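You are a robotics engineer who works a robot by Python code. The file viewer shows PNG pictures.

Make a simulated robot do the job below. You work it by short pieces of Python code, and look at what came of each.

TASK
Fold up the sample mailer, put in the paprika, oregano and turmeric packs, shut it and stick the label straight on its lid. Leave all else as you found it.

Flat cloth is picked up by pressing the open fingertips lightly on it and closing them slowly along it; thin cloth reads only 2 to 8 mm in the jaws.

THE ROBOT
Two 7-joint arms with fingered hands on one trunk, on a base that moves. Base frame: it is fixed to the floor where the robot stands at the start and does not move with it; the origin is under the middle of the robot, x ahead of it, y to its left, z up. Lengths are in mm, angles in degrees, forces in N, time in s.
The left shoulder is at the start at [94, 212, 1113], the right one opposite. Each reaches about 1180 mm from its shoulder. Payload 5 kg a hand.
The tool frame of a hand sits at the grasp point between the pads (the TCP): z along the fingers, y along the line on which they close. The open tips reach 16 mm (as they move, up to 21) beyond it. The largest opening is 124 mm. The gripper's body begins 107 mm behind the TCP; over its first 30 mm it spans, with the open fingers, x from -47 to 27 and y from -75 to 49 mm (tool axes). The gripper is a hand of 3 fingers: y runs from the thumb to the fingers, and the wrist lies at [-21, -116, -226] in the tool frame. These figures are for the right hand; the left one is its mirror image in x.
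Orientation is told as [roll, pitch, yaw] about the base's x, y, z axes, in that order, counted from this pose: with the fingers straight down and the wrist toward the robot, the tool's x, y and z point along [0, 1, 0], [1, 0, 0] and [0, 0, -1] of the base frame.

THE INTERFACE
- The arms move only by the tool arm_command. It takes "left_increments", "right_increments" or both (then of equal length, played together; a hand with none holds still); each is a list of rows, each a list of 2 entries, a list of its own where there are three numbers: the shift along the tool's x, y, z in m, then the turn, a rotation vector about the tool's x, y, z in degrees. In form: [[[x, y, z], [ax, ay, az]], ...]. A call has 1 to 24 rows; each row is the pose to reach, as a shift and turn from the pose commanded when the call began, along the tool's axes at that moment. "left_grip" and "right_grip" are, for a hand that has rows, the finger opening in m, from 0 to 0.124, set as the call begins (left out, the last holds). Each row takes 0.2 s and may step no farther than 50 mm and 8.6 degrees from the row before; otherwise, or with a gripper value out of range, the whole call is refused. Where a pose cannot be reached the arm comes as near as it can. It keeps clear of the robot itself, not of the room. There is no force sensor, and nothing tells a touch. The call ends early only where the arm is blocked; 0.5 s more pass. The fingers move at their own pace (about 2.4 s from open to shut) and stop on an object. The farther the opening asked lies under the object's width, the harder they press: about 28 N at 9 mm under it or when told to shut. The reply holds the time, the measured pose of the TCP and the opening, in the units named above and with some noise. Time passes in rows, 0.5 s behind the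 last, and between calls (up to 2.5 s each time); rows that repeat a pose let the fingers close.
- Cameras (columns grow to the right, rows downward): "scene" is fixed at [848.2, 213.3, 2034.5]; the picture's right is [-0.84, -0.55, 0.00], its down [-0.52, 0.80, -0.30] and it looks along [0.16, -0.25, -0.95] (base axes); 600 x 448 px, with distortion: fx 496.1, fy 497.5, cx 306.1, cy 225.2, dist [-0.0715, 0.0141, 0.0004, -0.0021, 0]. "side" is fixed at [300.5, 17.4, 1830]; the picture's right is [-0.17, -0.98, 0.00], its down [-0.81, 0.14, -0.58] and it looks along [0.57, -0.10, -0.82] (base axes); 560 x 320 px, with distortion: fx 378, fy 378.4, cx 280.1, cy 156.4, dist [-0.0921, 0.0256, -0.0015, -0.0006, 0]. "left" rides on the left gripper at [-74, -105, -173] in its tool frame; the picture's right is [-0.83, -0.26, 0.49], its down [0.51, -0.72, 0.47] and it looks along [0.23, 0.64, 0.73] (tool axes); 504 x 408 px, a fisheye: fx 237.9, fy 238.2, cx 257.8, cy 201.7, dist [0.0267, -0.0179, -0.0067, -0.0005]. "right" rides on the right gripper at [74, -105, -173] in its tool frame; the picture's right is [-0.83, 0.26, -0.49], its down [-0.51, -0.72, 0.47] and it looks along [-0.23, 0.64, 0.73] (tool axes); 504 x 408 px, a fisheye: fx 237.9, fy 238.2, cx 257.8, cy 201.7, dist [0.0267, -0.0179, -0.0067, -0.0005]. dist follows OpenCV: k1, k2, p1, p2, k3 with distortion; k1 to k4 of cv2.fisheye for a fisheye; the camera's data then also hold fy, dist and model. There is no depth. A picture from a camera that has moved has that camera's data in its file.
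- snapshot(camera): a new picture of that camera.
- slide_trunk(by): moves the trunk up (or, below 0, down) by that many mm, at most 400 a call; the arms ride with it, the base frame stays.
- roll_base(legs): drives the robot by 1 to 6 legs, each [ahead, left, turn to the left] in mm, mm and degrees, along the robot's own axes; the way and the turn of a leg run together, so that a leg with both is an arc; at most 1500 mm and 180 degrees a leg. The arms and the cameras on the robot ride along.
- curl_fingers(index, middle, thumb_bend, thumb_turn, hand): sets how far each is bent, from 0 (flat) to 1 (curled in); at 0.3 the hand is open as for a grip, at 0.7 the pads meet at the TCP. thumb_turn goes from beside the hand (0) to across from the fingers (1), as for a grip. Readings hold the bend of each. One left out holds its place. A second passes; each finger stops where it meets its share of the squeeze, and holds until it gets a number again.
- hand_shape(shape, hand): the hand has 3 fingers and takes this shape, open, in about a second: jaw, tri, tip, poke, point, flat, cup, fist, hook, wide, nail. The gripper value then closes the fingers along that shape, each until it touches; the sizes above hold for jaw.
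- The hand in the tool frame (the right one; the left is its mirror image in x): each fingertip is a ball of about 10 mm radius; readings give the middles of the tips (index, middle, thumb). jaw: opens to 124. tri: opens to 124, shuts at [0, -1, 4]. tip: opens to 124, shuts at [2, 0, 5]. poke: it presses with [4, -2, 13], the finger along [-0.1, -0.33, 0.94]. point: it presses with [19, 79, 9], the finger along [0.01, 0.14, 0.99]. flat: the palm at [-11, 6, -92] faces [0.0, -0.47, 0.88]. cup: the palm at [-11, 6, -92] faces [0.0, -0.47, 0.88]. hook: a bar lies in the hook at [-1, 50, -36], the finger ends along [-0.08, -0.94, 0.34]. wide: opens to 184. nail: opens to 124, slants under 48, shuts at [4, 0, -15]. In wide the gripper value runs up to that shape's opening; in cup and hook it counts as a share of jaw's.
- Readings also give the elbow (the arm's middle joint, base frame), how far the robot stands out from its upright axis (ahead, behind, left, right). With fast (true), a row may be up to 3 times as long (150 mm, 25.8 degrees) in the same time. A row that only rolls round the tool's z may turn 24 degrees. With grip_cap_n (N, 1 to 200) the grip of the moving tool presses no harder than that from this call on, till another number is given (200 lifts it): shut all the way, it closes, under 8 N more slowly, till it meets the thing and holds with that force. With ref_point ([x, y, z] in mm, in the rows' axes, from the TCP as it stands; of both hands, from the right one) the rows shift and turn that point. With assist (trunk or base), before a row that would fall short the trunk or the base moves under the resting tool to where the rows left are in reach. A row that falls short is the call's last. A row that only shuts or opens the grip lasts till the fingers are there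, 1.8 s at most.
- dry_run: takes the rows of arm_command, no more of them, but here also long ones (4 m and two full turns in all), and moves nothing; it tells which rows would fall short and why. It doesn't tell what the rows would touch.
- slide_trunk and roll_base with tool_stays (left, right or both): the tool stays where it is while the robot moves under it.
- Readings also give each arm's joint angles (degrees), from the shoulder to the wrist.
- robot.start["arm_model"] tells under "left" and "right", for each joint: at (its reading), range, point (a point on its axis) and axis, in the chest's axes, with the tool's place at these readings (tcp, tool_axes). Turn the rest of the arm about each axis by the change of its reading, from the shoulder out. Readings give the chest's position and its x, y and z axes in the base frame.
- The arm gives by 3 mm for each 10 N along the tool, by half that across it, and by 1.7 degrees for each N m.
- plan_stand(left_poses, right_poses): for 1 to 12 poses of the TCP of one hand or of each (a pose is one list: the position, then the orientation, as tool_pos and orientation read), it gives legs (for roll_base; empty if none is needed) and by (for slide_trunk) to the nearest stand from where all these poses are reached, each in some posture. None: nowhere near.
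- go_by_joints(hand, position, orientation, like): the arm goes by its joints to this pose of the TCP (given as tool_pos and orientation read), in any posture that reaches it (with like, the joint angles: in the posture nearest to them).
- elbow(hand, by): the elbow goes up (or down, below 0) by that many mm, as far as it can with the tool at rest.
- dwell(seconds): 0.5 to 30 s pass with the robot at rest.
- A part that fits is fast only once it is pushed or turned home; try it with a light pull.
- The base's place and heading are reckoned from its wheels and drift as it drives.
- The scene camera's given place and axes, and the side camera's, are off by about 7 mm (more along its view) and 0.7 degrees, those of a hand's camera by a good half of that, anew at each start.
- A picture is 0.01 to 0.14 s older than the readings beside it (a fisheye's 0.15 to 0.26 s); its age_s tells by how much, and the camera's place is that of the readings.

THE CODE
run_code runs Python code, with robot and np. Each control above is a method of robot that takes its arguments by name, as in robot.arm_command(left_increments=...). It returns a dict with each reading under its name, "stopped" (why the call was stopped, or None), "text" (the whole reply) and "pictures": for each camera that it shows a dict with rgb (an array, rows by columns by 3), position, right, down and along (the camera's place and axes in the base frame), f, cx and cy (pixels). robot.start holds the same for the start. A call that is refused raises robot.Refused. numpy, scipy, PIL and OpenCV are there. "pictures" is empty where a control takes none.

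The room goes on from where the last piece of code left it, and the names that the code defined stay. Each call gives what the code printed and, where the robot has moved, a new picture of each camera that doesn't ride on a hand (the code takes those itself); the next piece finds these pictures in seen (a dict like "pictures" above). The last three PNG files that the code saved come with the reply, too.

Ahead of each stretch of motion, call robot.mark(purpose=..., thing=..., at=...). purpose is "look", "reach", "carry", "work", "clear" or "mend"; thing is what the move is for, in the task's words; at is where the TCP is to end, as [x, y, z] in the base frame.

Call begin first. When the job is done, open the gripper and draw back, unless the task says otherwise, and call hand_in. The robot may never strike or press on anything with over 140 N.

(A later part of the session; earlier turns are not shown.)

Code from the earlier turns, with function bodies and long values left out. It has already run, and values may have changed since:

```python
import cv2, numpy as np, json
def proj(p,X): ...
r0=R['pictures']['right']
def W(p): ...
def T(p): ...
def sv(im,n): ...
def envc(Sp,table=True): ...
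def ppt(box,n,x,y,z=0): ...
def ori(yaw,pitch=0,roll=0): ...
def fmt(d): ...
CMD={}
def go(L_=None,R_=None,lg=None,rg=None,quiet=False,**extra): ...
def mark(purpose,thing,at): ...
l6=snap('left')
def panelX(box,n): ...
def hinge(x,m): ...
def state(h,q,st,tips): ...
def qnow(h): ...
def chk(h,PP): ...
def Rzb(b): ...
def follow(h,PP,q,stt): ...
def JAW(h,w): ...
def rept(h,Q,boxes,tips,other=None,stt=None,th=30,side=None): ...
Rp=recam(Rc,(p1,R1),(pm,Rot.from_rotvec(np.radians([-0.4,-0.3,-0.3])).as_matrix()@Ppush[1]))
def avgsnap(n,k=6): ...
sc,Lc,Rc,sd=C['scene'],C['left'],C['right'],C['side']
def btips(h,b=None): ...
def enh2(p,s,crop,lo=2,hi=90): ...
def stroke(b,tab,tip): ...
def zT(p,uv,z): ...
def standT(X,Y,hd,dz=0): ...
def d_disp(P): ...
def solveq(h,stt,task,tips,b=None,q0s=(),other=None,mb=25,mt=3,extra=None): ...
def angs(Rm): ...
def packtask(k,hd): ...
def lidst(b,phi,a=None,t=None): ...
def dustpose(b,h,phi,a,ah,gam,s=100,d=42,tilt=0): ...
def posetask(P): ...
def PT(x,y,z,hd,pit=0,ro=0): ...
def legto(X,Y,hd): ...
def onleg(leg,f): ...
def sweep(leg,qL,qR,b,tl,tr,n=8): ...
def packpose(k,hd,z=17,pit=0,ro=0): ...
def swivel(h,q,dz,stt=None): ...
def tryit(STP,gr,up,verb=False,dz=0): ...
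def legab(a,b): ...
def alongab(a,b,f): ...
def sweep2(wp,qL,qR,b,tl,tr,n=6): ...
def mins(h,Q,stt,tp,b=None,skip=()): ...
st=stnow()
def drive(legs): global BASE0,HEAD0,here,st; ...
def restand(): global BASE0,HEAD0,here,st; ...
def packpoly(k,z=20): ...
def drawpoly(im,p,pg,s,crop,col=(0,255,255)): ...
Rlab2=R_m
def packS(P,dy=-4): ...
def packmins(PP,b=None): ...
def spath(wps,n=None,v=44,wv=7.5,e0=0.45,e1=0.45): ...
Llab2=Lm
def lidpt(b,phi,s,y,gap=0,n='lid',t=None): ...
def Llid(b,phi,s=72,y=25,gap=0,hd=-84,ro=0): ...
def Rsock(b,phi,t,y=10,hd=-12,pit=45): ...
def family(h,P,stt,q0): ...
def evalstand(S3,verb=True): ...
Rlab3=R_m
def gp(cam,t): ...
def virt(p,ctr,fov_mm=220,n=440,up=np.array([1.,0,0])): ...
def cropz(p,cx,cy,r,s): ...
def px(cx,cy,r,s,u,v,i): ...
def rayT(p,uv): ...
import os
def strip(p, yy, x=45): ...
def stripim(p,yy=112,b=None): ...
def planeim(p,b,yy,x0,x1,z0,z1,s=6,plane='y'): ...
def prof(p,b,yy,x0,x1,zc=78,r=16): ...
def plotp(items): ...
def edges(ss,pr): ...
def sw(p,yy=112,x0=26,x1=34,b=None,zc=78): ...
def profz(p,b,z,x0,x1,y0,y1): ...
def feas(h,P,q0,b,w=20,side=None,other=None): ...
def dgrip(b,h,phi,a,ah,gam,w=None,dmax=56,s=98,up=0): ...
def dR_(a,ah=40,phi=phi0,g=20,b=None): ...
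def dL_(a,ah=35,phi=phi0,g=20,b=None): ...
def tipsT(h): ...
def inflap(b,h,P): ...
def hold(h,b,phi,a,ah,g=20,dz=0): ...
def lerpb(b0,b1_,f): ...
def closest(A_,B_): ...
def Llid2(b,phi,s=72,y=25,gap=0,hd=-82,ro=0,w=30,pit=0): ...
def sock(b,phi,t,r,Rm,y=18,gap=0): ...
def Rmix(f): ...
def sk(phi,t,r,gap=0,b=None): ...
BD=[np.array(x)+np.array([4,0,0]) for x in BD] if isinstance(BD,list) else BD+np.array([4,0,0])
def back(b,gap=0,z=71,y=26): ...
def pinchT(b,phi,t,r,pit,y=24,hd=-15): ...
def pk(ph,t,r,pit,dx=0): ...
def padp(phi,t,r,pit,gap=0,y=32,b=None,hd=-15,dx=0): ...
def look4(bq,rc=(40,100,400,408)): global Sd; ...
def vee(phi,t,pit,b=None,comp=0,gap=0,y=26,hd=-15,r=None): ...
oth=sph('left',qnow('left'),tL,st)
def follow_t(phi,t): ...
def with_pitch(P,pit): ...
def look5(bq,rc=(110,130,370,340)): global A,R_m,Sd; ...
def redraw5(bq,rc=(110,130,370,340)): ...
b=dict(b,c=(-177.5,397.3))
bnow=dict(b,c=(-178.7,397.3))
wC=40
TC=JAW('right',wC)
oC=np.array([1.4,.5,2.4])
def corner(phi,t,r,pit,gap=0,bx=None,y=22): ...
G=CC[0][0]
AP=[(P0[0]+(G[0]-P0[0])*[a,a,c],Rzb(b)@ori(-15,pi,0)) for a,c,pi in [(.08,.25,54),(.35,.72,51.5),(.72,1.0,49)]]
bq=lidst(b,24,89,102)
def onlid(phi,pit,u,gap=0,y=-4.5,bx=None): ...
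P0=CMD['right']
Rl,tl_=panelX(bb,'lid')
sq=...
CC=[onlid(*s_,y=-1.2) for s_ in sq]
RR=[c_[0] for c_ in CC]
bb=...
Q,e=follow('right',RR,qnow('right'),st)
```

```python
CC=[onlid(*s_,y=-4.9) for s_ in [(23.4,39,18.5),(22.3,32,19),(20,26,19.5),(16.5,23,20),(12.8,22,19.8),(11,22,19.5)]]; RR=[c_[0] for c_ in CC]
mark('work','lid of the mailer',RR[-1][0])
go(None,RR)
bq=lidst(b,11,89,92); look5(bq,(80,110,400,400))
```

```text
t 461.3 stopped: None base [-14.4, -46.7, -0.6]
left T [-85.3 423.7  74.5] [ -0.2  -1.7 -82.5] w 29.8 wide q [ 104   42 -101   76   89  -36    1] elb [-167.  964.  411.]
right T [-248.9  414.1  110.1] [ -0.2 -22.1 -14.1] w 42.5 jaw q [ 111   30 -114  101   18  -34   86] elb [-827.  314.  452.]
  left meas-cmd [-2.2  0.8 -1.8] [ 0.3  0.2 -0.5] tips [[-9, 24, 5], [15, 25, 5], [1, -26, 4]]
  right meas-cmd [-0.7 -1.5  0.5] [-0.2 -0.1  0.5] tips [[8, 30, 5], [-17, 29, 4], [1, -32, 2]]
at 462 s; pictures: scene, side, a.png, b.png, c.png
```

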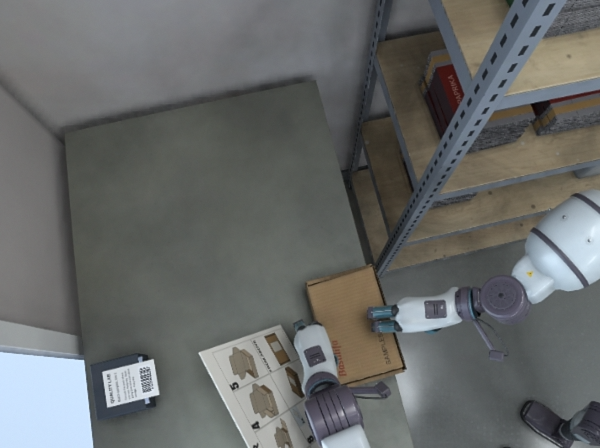

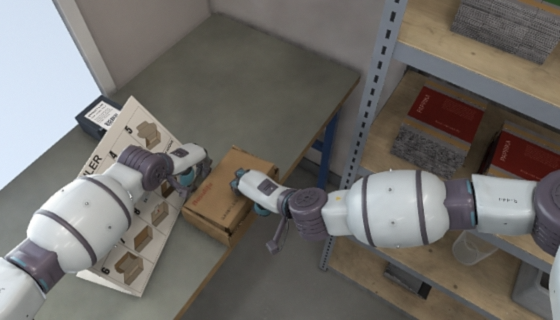

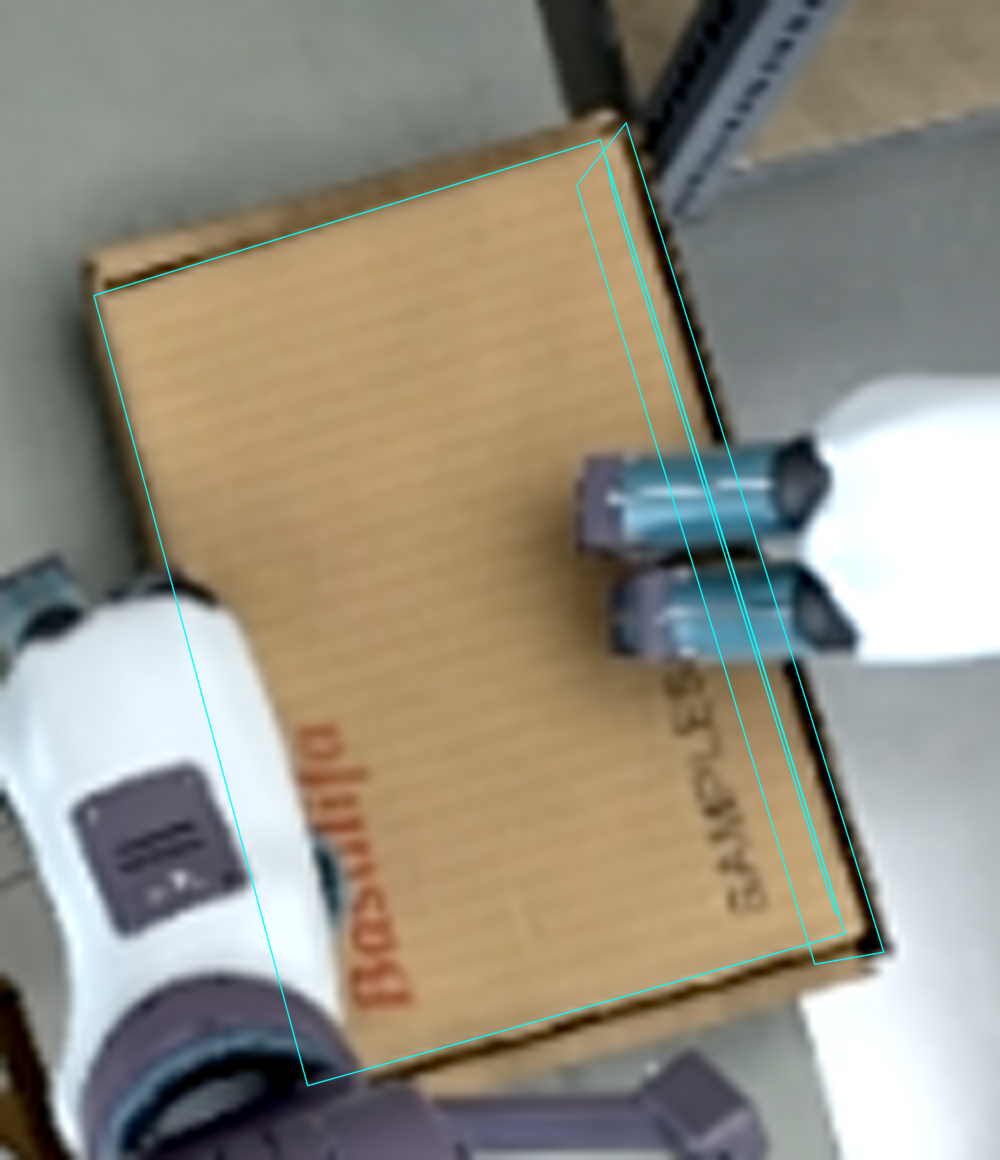

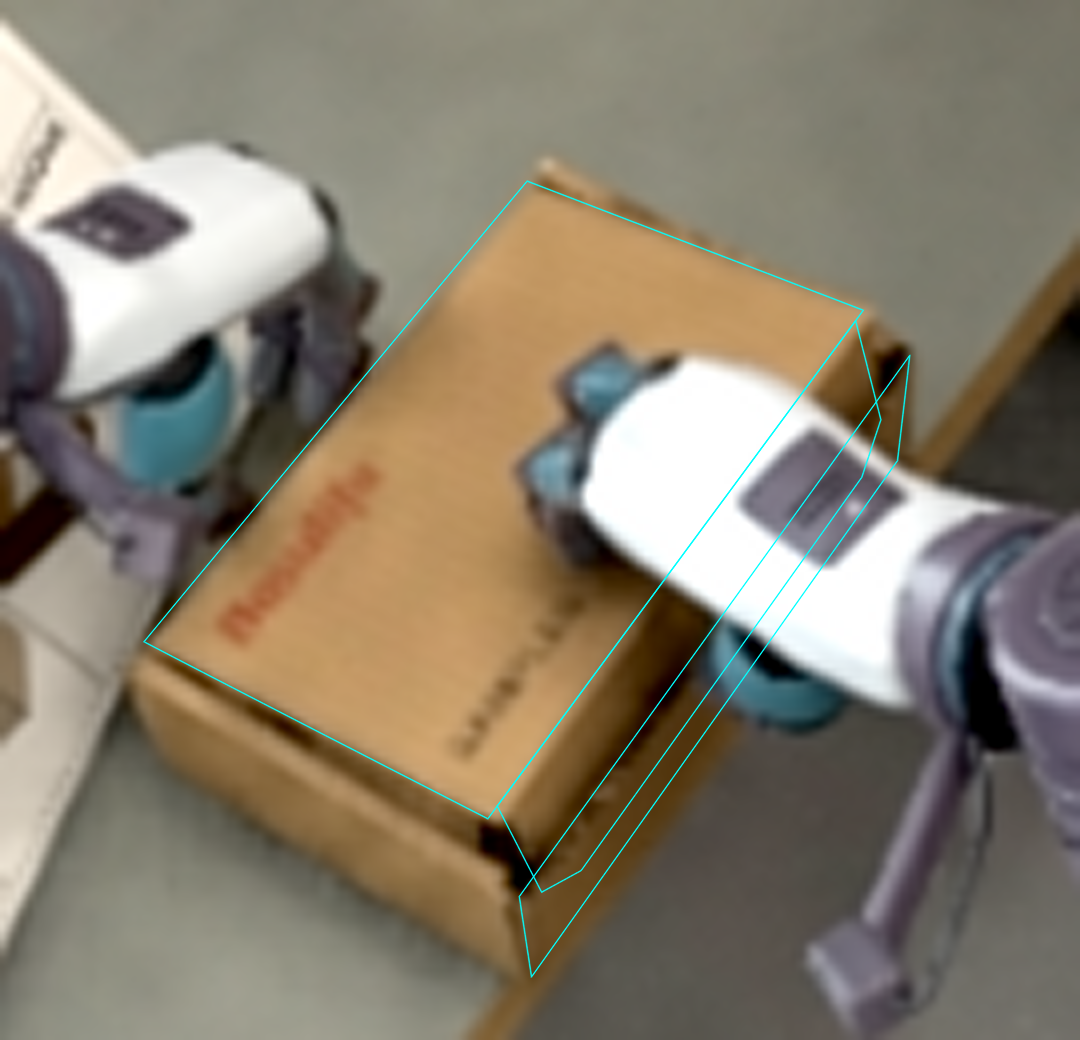

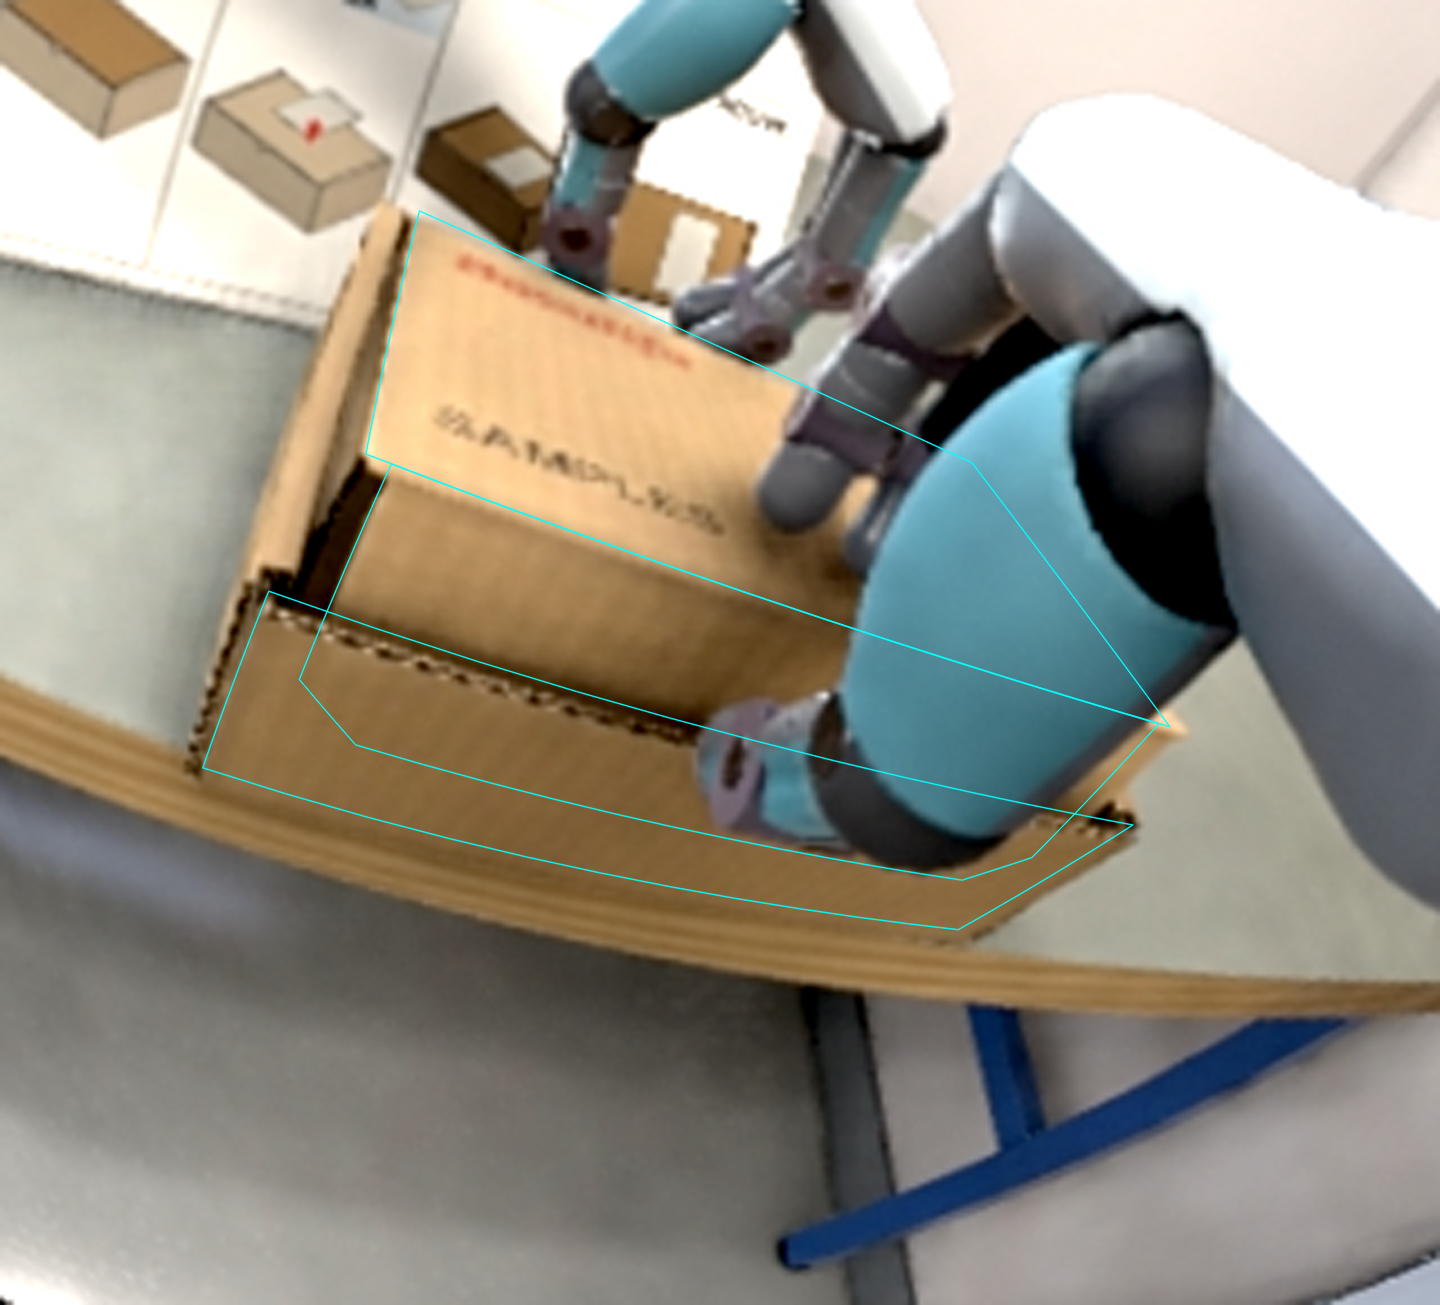

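```python
CC=[onlid(*s_,y=-4.9) for s_ in [(9.3,22,19.3),(6,22,18.8),(2.7,22,18.3),(0.3,22,18),(-1.2,22,17.8),(-1.5,22,17.8)]]; RR=[c_[0] for c_ in CC]
mark('work','lid of the mailer',RR[-1][0])
go(None,RR)
b=dict(b,c=(-179.7,397.3)); bq=lidst(b,0,89,88); look5(bq,(80,110,400,400)); print(btips('right',b))
```

```text
t 463.2 stopped: None base [-14.4, -46.7, -0.7]
left T [-86.3 423.6  74.8] [ -0.2  -1.7 -82.5] w 29.8 wide q [ 104   42 -101   76   89  -36    1] elb [-168.  965.  413.]
right T [-255.7  414.7   80.8] [ -0.2 -22.  -14.4] w 42.4 jaw q [ 108   30 -113  101   14  -34   87] elb [-829.  315.  428.]
  left meas-cmd [-3.2  0.8 -1.5] [ 0.3  0.2 -0.5] tips [[-9, 24, 5], [15, 25, 5], [1, -26, 4]]
  right meas-cmd [-1.2 -0.8 -1.1] [-0.2  0.   0.2] tips [[8, 30, 5], [-16, 29, 5], [1, -32, 2]]
[[ -45.3   18.2   87.6]
 [ -51.9   -4.7   87. ]
 [-103.3   25.8   67. ]]
at 463 s; pictures: scene, side, a.png, b.png, c.png
```

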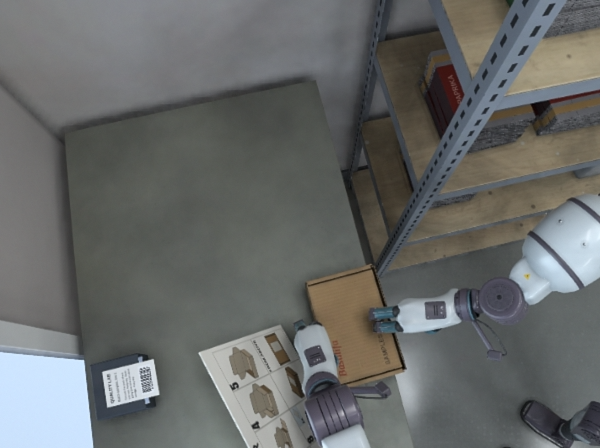

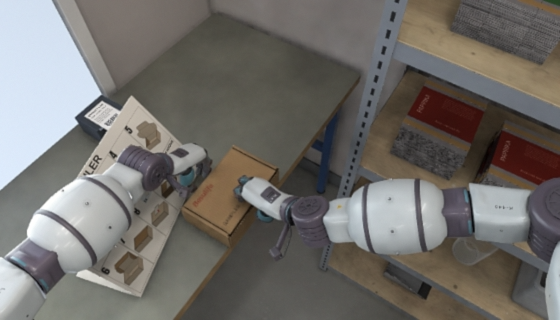

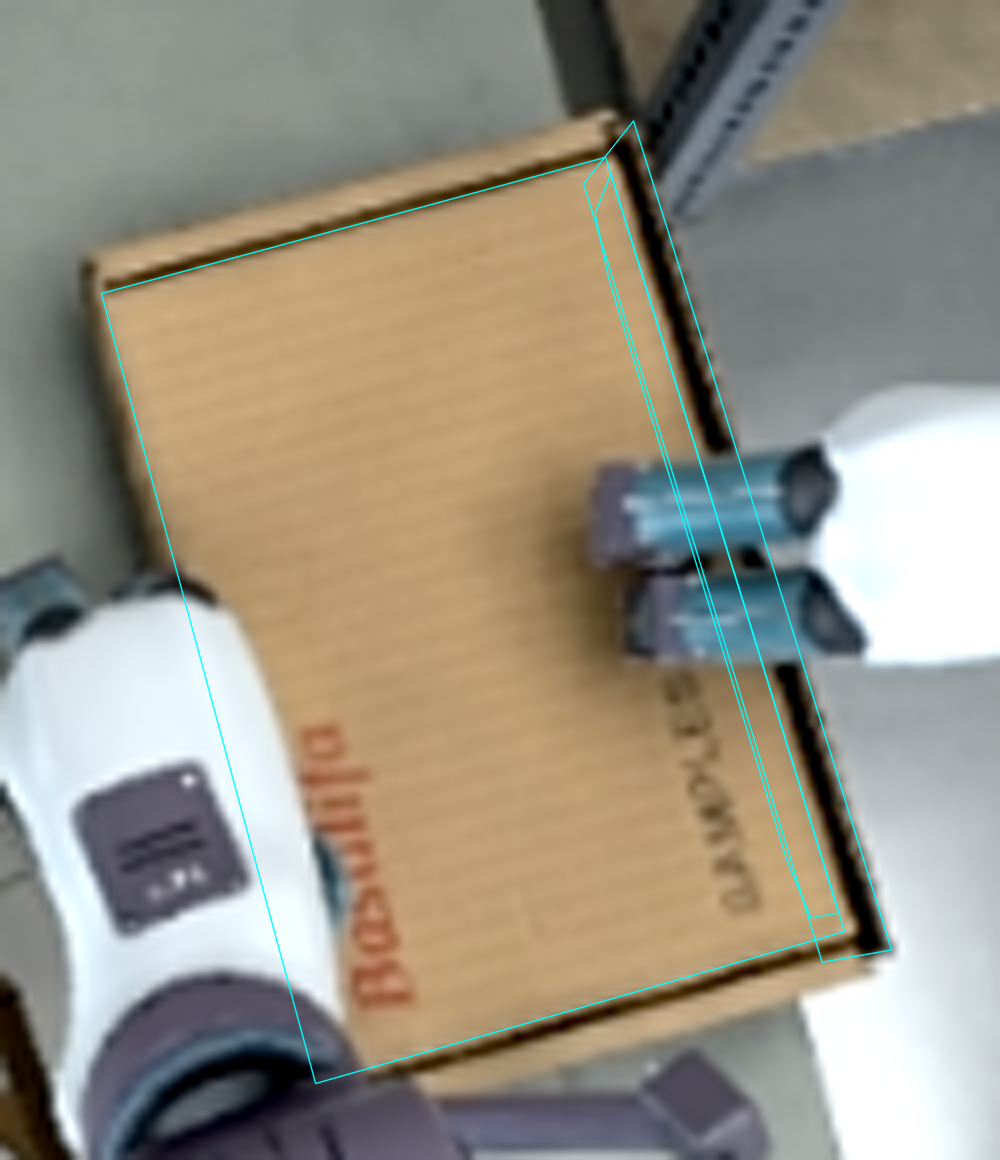

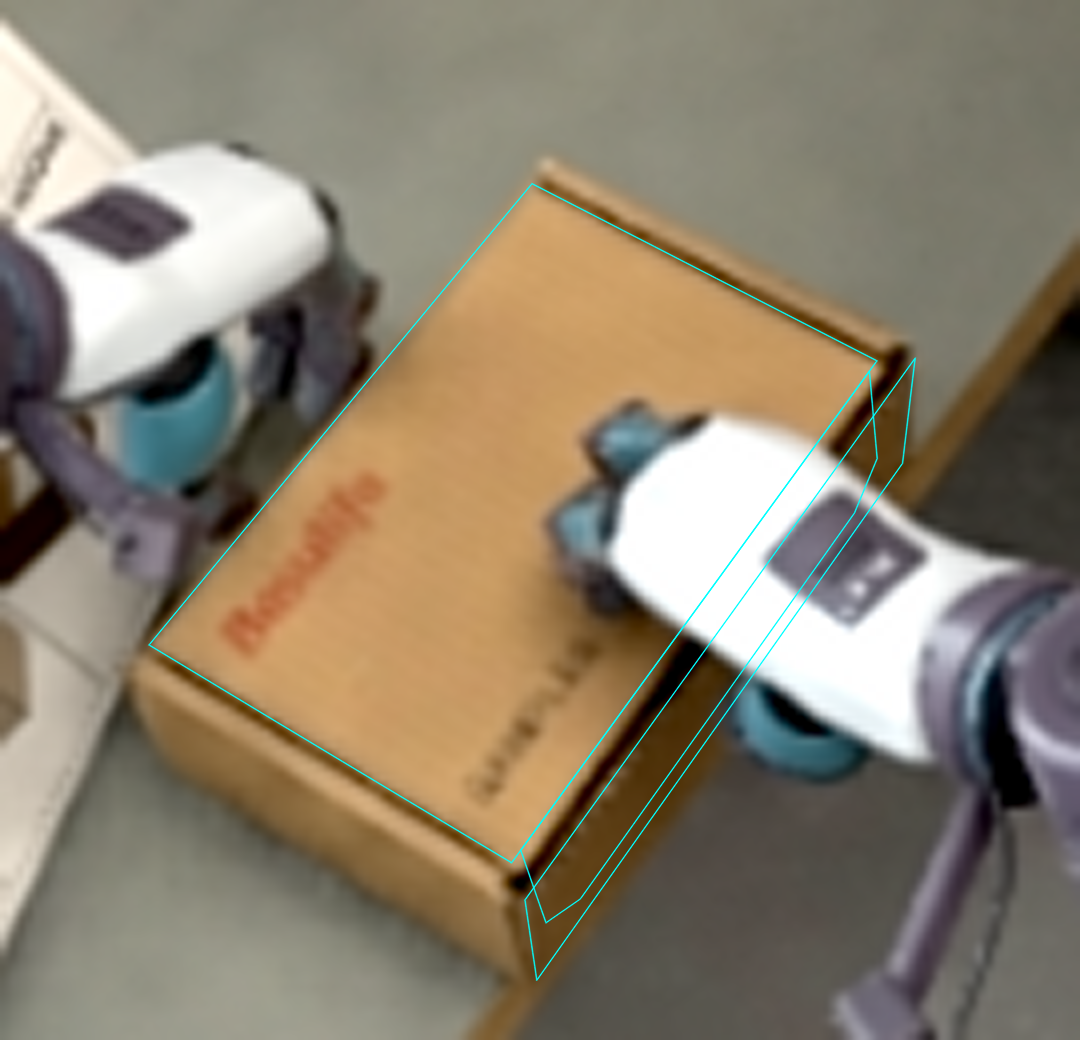

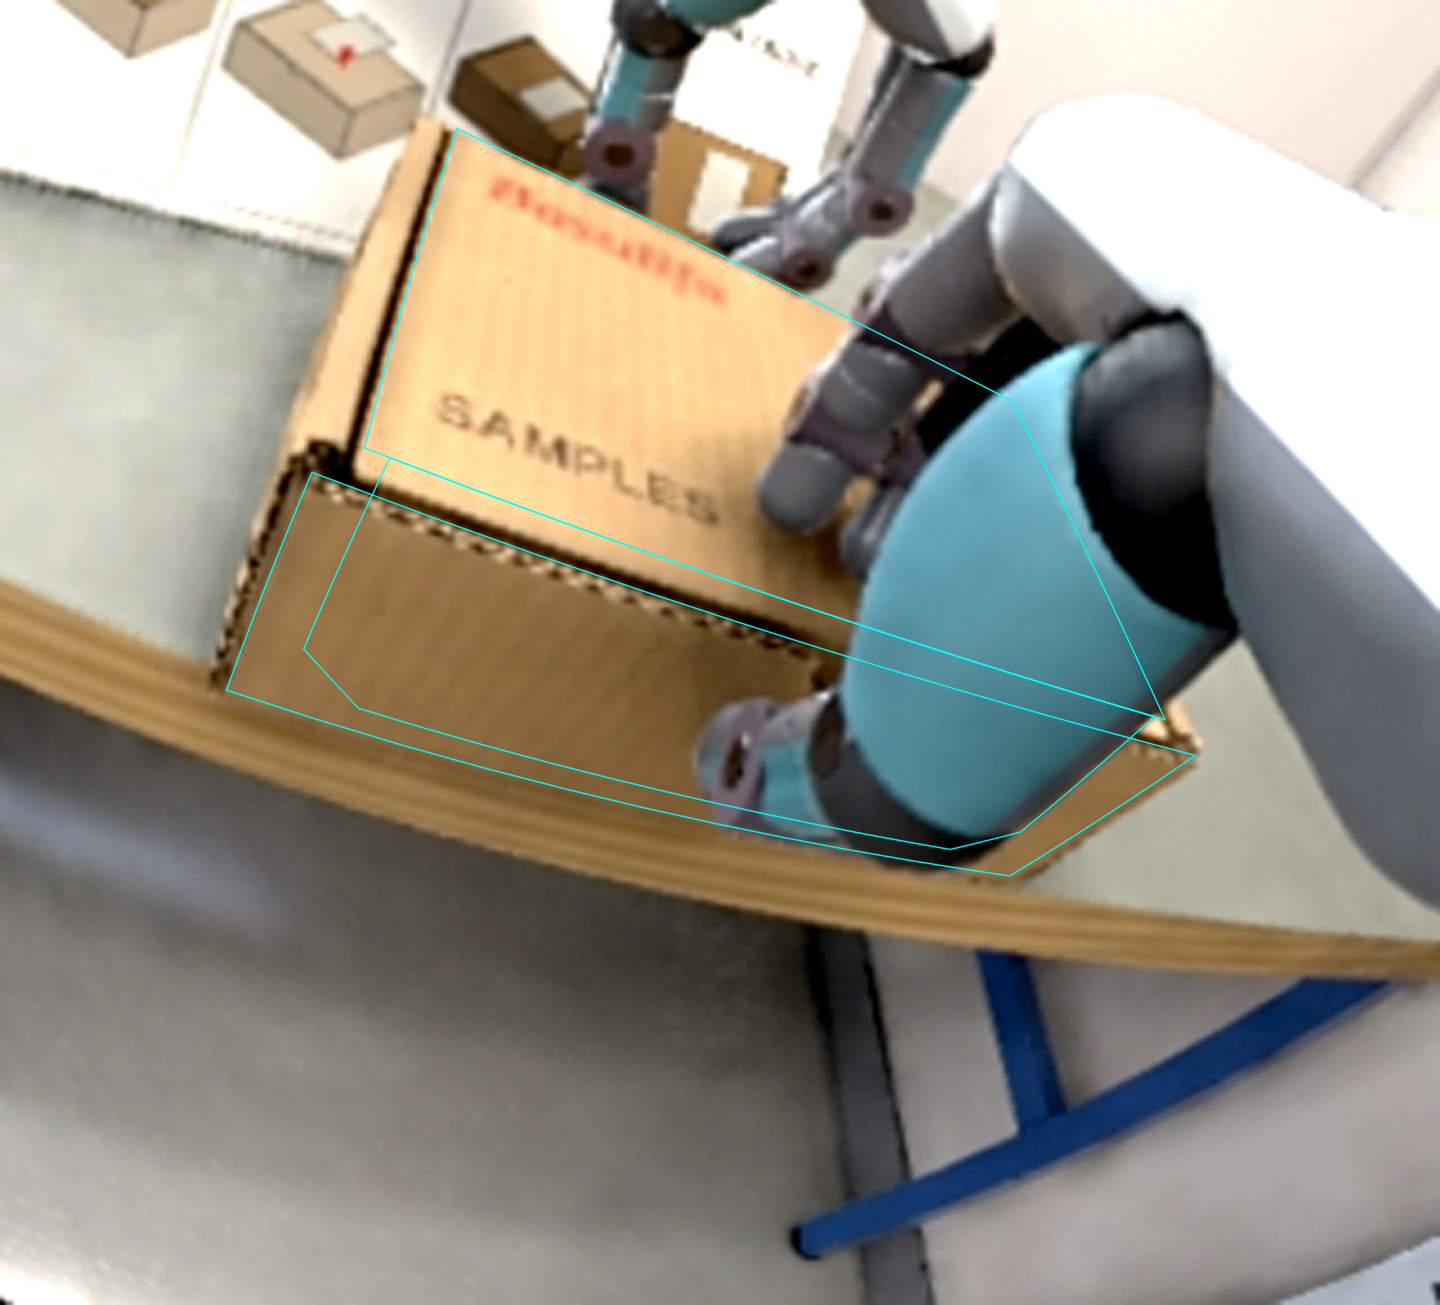

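```python
for n in 'abc':
    if os.path.exists(n+'.png'): os.remove(n+'.png')
def around(p,pt,half,s,lo=1,hi=99):
    uv=proj(p,W(np.array(pt,float)))[0]; c=(int(max(uv[0]-half,0)),int(max(uv[1]-half,0)),int(min(uv[0]+half,p['rgb'].shape[1])),int(min(uv[1]+half,p['rgb'].shape[0]))); return enh2(p,s,c,lo,hi),c
for nm in ['Rlab1','Rlab2','Rlab3','Llab1','Llab2']:
    p_=globals()[nm]; print(nm,np.ravel(T(np.array(p_['position'],float))).round(0),proj(p_,W(np.array([320,394,72.])))[0].round(0))
sv(around(Rlab2,(320,394,60),70,7)[0],'a.png'); sv(around(Rlab3,(320,394,60),70,7)[0],'b.png'); sv(around(Llab2,(320,394,60),70,7)[0],'c.png')
```

```text
Rlab1 [211. 326. 279.] [107. 185.]
Rlab2 [214. 316. 197.] [ 92. 120.]
Rlab3 [235. 684. 527.] [266. 292.]
Llab1 [153. 662. 353.] [245. 181.]
Llab2 [166. 660. 182.] [186. 110.]
at 463 s; pictures: a.png, b.png, c.png
```

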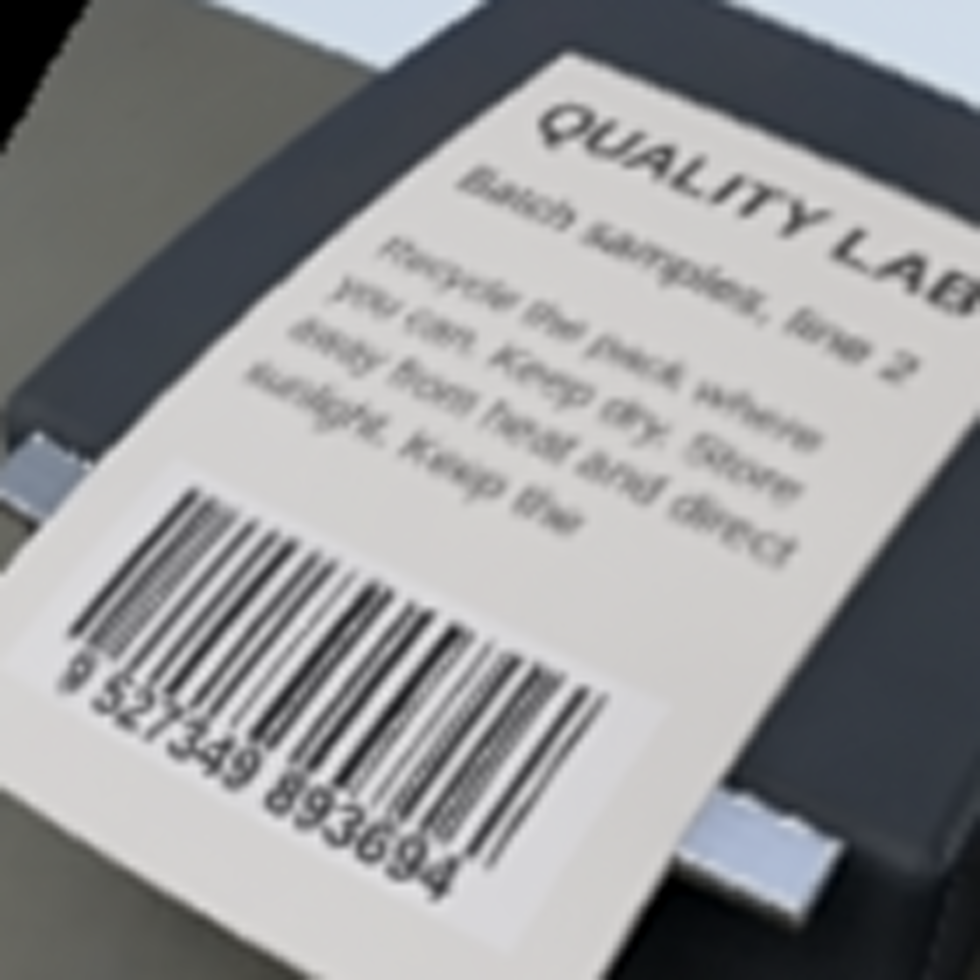

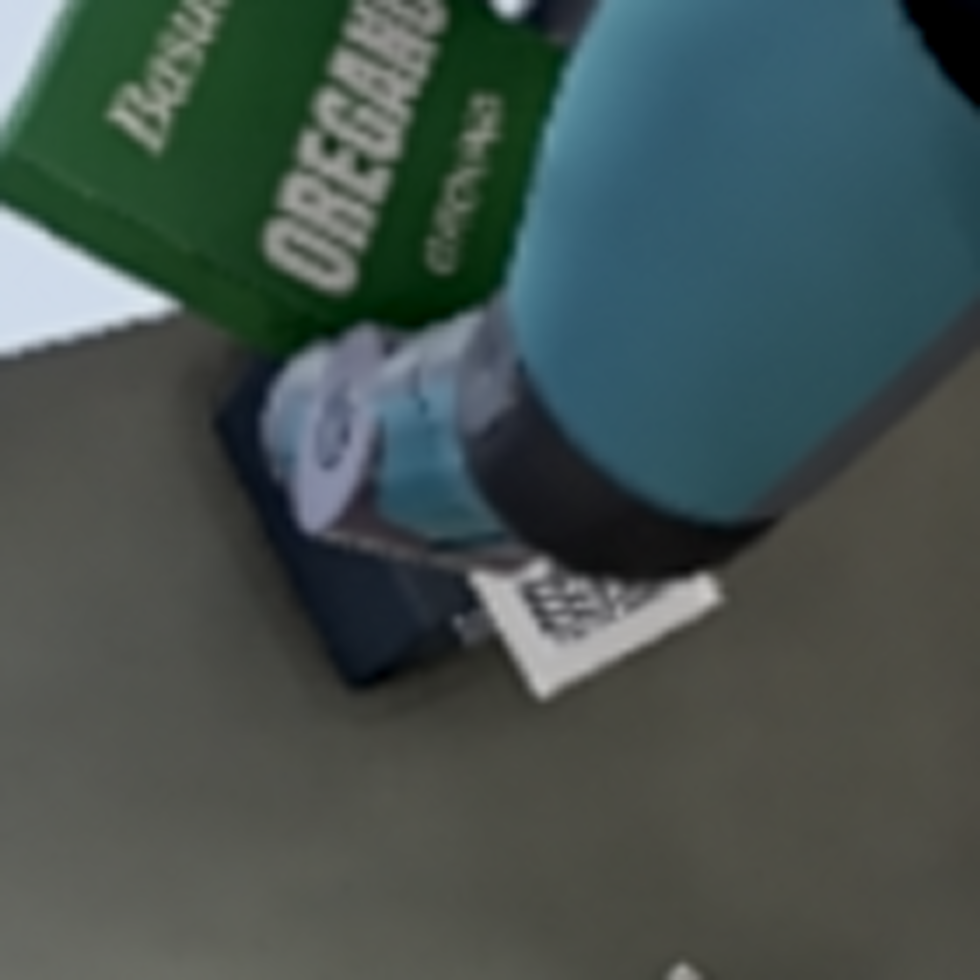

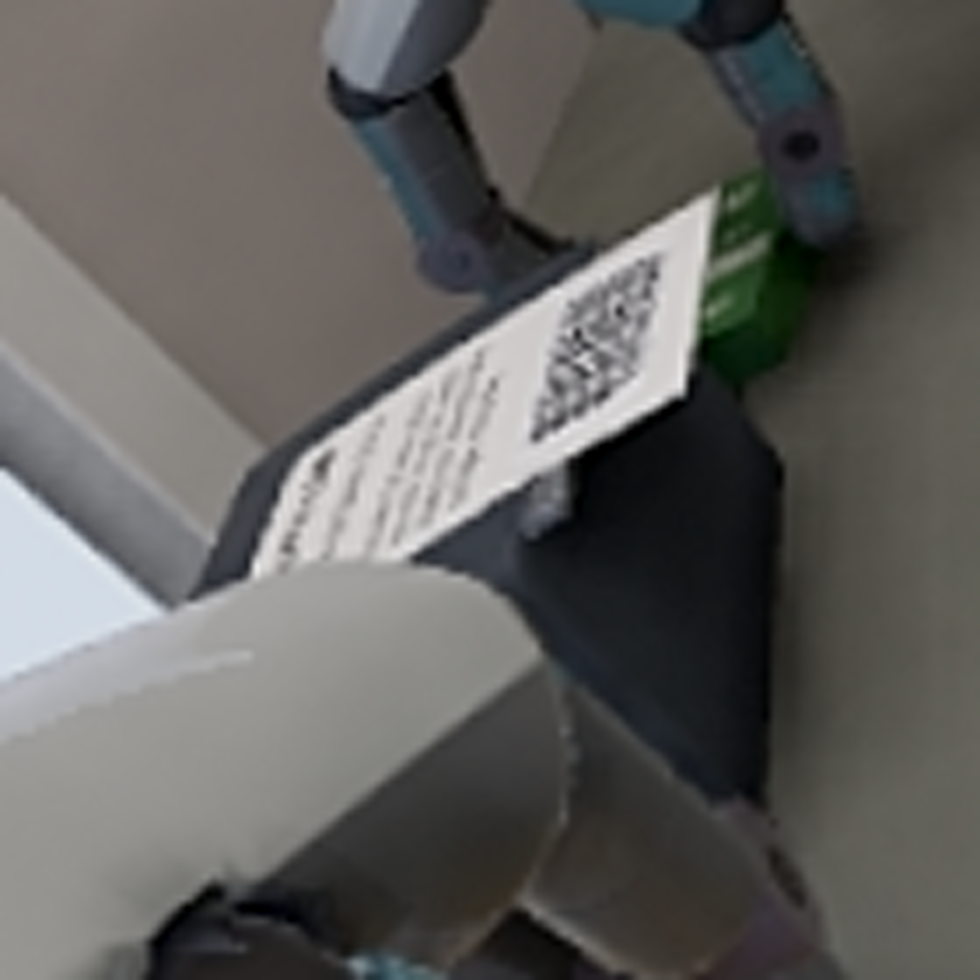

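```python
for n in 'abc':
    if os.path.exists(n+'.png'): os.remove(n+'.png')
print(BD if not isinstance(BD,np.ndarray) else BD.round(0))
pics=[k for k,v in globals().items() if isinstance(v,dict) and 'rgb' in v]; print(pics)
```

```text
[[ -22.  346.    0.]
 [ 124.  385.  265.]
 [-131.  757.    0.]]
['sc', 'sd', 'l0', 'r0', 'A', 'SC', 'SD', 'l1', 'r1', 'sd1', 'sc1', 'Rm0', 'l2', 'sc2', 'sd2', 'r3', 'l3', 'sc3', 'sd3', 'l4', 'r4', 'l5', 'Rh', 'Rp', 'l6', 'r6', 'sc6', 'sd6', 'l5raw', 'l5r', 'Lc', 'Rc', 'Sd', 'Sc', 'Sc1', 'Sd1', 'Rc1', 'A2', 'Lm', 'Rm_', 'R_m', 'L1', 'Lm0', 'Lm1', 'Rm1', 'Lm2', 'Rm2', 'Lm3', 'Rm3', 'Lm4', 'Rm4', 'Lm5', 'Rm5', 'Lm6', 'A0', 'Rlab1', 'Rlab2', 'Llab1', 'Llab2', 'Rlab3', 'Lh', 'R361', 'Rn', 'p_']
at 463 s; pictures: none, as the robot has not moved
```

```python
def rectB(p,u0=-0.05,u1=1.05,v0=-0.05,v1=1.05,s=2.4):
    e1=BD[1]-BD[0]; e2=BD[2]-BD[0]; nu=int(np.linalg.norm(e2)*(u1-u0)*s); nv=int(np.linalg.norm(e1)*(v1-v0)*s)
    U,V=np.meshgrid(np.linspace(u1,u0,nu),np.linspace(v1,v0,nv)); P=BD[0]+U[...,None]*e2+V[...,None]*e1
    uv=proj(p,W(P.reshape(-1,3))).reshape(nv,nu,2).astype(np.float32)
    im=cv2.remap(np.array(p['rgb'],np.float32),uv[...,0],uv[...,1],cv2.INTER_CUBIC); return np.clip(im*1.15,0,255).astype(np.uint8)
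Lm=avgsnap('left',5)
sv(rectB(Lm,-.05,.6,-.05,.5,4),'a.png'); sv(rectB(r0),'b.png'); sv(rectB(sd),'c.png')
```

```text
at 463 s; pictures: a.png, b.png, c.png
```

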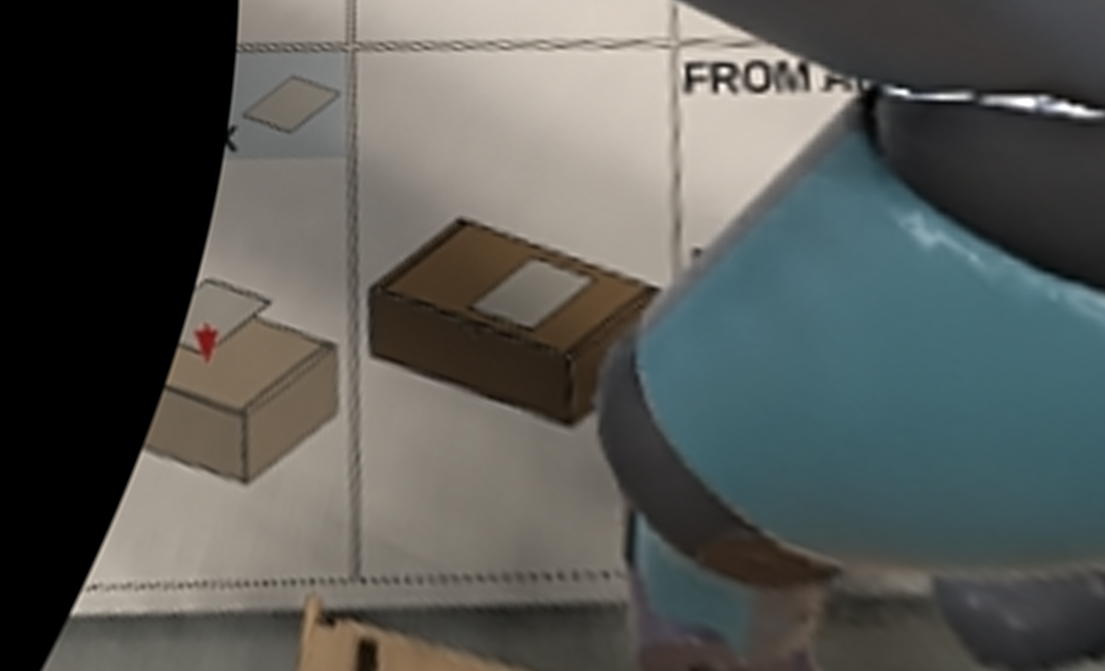

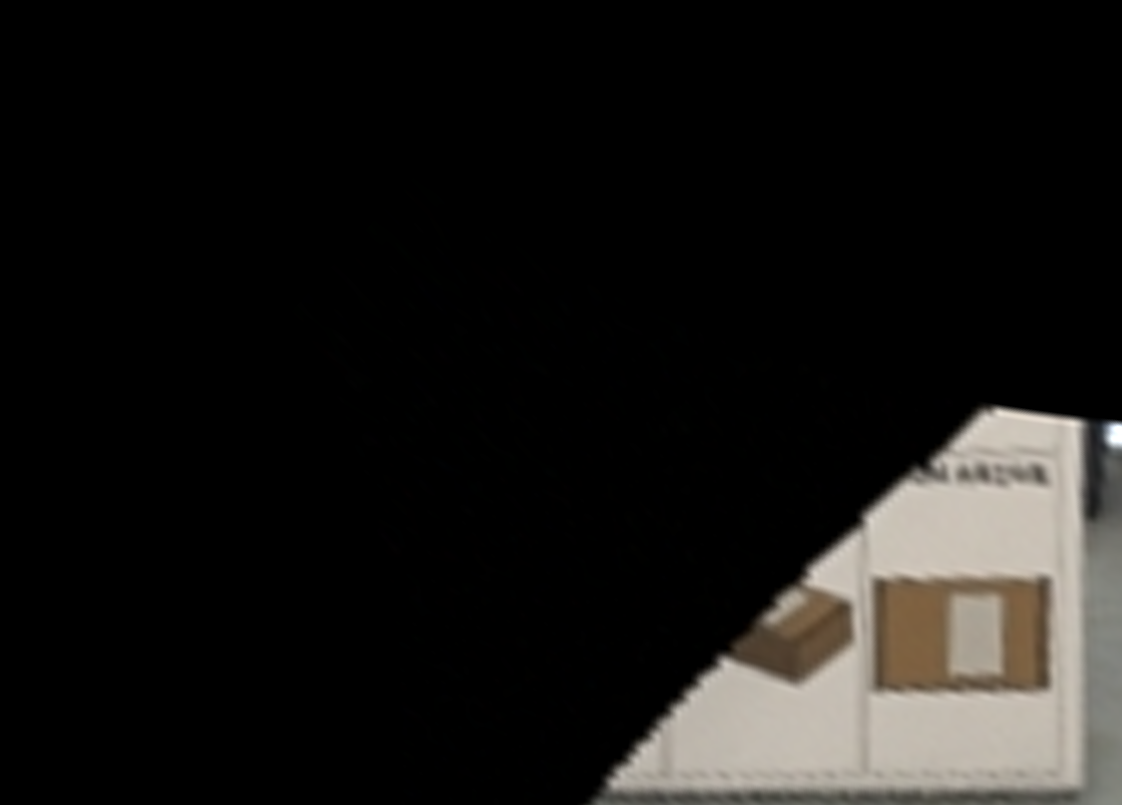

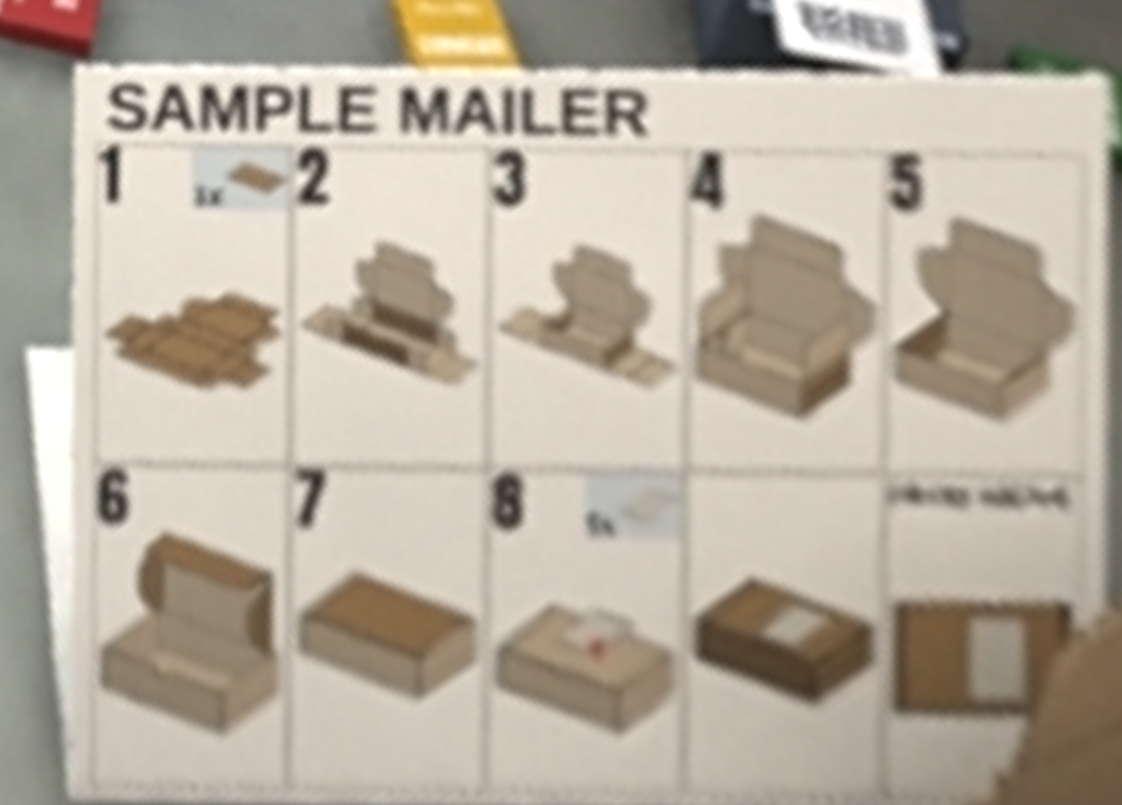

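```python
bC=lidst(dict(b,c=(-179.3,397.3),F=87),-0.5,89,88); box=bC
TLs=JAW('left',24)
def dispx(q,p,Rm,H_,A_):
    Sp=np.r_[H_,A_[8:]]; return hinge(d_disp(Sp[:,:3]+[-25,0,0]*(Sp[:,0:1]<335))-Sp[:,3],-8)*0
def picktask(pt,hd0=None,pit0=62):
    def f(p,Rm):
        a=angs(Rm); y=Rm[:,1]; hd=np.degrees(np.arctan2(Rm[1,2],Rm[0,2]))
        mis=np.degrees(np.arccos(y[2]))
        return np.r_[2*(p-pt),1.5*hinge(90-pit0,mis)*0+1.5*max(mis-(90-pit0),0),0.5*np.degrees(Rm[2,0]),0.3*hinge(hd,-100),0.3*hinge(-45,hd),0 if hd0 is None else 2*(hd-hd0)]
    return f
q0s=[np.array(x,float) for x in ([100,45,-100,80,90,-40,0],[110,60,-90,90,20,-80,-60],[110,40,-120,70,120,60,0],[100,30,-60,80,-40,80,60],[120,70,-100,100,60,-90,-30])]
import time; t0=time.time(); RES={}
for S3 in [(-570,690,-12),(-570,800,-20),(-570,900,-25),(-600,950,-35),(-570,950,-15),(-660,900,-30)]:
    stt=standT(*S3); q,c=solveq('left',stt,picktask(np.array([275,415,72.])),TLs,None,q0s)
    p,Rm,H_,A_=state('left',q,stt,TLs); e=envc(np.r_[H_,A_[2:]]); RES[S3]=q
    print(S3,round(c),q.round().astype(int).tolist(),p.round(),np.round(angs(Rm)),fmt(e),'elb',A_[8,:3].round(),'sh',A_[0,:3].round())
print(time.time()-t0)
```

```text
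(-570, 690, -12) 191 [76, 24, -77, 62, 17, 33, 44] [275. 417.  72.] [-73.  61.  -1.] shelf:664 board:5 wall:148 table:14 elb [-73. 969. 212.] sh [-477.  887.  457.]
(-570, 800, -20) 6 [76, 22, -74, 57, 17, 32, 43] [275. 415.  72.] [-76.  61.  -1.] shelf:702 board:29 wall:148 table:14 elb [-39. 990. 211.] sh [-450.  982.  457.]
(-570, 900, -25) 2 [77, 17, -73, 50, 22, 29, 38] [275. 415.  72.] [-75.  61.  -1.] shelf:698 board:36 wall:148 table:14 elb [ -28. 1000.  212.] sh [-435. 1071.  457.]
(-600, 950, -35) 4 [75, 23, -67, 49, 31, 26, 29] [275. 415.  72.] [-71.  61.  -1.] shelf:683 board:31 wall:147 table:15 elb [ -35. 1004.  211.] sh [-437. 1095.  457.]
(-570, 950, -15) 359 [80, -1, -78, 39, 37, 24, 22] [273. 420.  73.] [-65.  59.  -1.] shelf:661 board:0 wall:148 table:23 elb [-76. 989. 225.] sh [-467. 1142.  457.]
(-660, 900, -30) 758 [78, 19, -69, 43, 31, 26, 29] [273. 422.  73.] [-65.  60.  -1.] shelf:660 board:-15 wall:149 table:22 elb [-102.  970.  222.] sh [-510. 1058.  457.]
4.4849913120269775
at 463 s; pictures: none, as the robot has not moved
```

```python
for n in 'abc':
    if os.path.exists(n+'.png'): os.remove(n+'.png')
tgt=np.array([0,1050,50.]); good=[]
for k in pics:
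    p_=globals()[k]
    try:
        pos=np.ravel(T(np.array(p_['position'],float))); d=np.ravel(W(tgt))-np.array(p_['position'],float); ang=np.degrees(np.arccos(d@np.array(p_['along'])/np.linalg.norm(d)))
        if ang<62: good.append(k); print(k,pos.round(),round(ang),proj(p_,W(tgt))[0].round())
    except Exception as e: print(k,e)
```

```text
sc [ -60.  486. 1181.] 44 [355. 677.]
sd [-566.  760.  972.] 45 [ -1. 371.]
A [ -60.  486. 1181.] 44 [355. 677.]
SC [ -60.  489. 1181.] 44 [354. 675.]
SD [-565.  763.  973.] 45 [  1. 369.]
sd1 [-569.  764.  978.] 45 [ -2. 372.]
sc1 [ -57.  487. 1182.] 44 [351. 674.]
sc2 [ -57.  487. 1182.] 44 [351. 674.]
sd2 [-569.  764.  978.] 45 [ -2. 372.]
sc3 [ -57.  487. 1182.] 44 [351. 674.]
sd3 [-569.  764.  978.] 45 [ -2. 372.]
Rp [-327.  354.  253.] 54 [146.   8.]
l6 [-259.  109.  184.] 57 [ 25. 251.]
sc6 [ -57.  487. 1182.] 44 [351. 674.]
sd6 [-569.  764.  978.] 45 [ -2. 372.]
Sd [-566.  760.  972.] 45 [ -1. 371.]
Sc [ -60.  489. 1181.] 44 [354. 675.]
Sc1 [ -60.  489. 1181.] 44 [354. 675.]
Sd1 [-565.  762.  972.] 45 [  0. 370.]
A2 [-566.  760.  972.] 45 [ -1. 371.]
at 463 s; pictures: none, as the robot has not moved
```

```python
def gridT(p,im,s,z=0,xs=range(-300,501,100),ys=range(700,1301,100)):
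    for X in xs:
        for Y in ys:
            d=np.ravel(W(np.array([X,Y,z],float)))-np.array(p['position'],float)
            if d@np.array(p['along'])/np.linalg.norm(d)<0.45: continue
            uv=(proj(p,W(np.array([X,Y,z],float)))[0]+.5)*s
            if 0<uv[0]<im.shape[1] and 0<uv[1]<im.shape[0]: cv2.circle(im,tuple(uv.astype(int)),3,(255,0,0),-1); cv2.putText(im,f'{X},{Y}',tuple(uv.astype(int)+[3,-3]),0,.4,(255,255,0),1)
    return im
Sd=avgsnap('side',6)
sv(gridT(sd,enh2(sd,2.8,(0,0,560,320),1,99),2.8),'a.png'); sv(gridT(Rp,enh2(Rp,2.8,(0,0,504,408),1,99),2.8),'b.png'); sv(gridT(l6,enh2(l6,2.8,(0,0,504,408),1,99),2.8),'c.png')
```

```text
at 463 s; pictures: a.png, b.png, c.png
```

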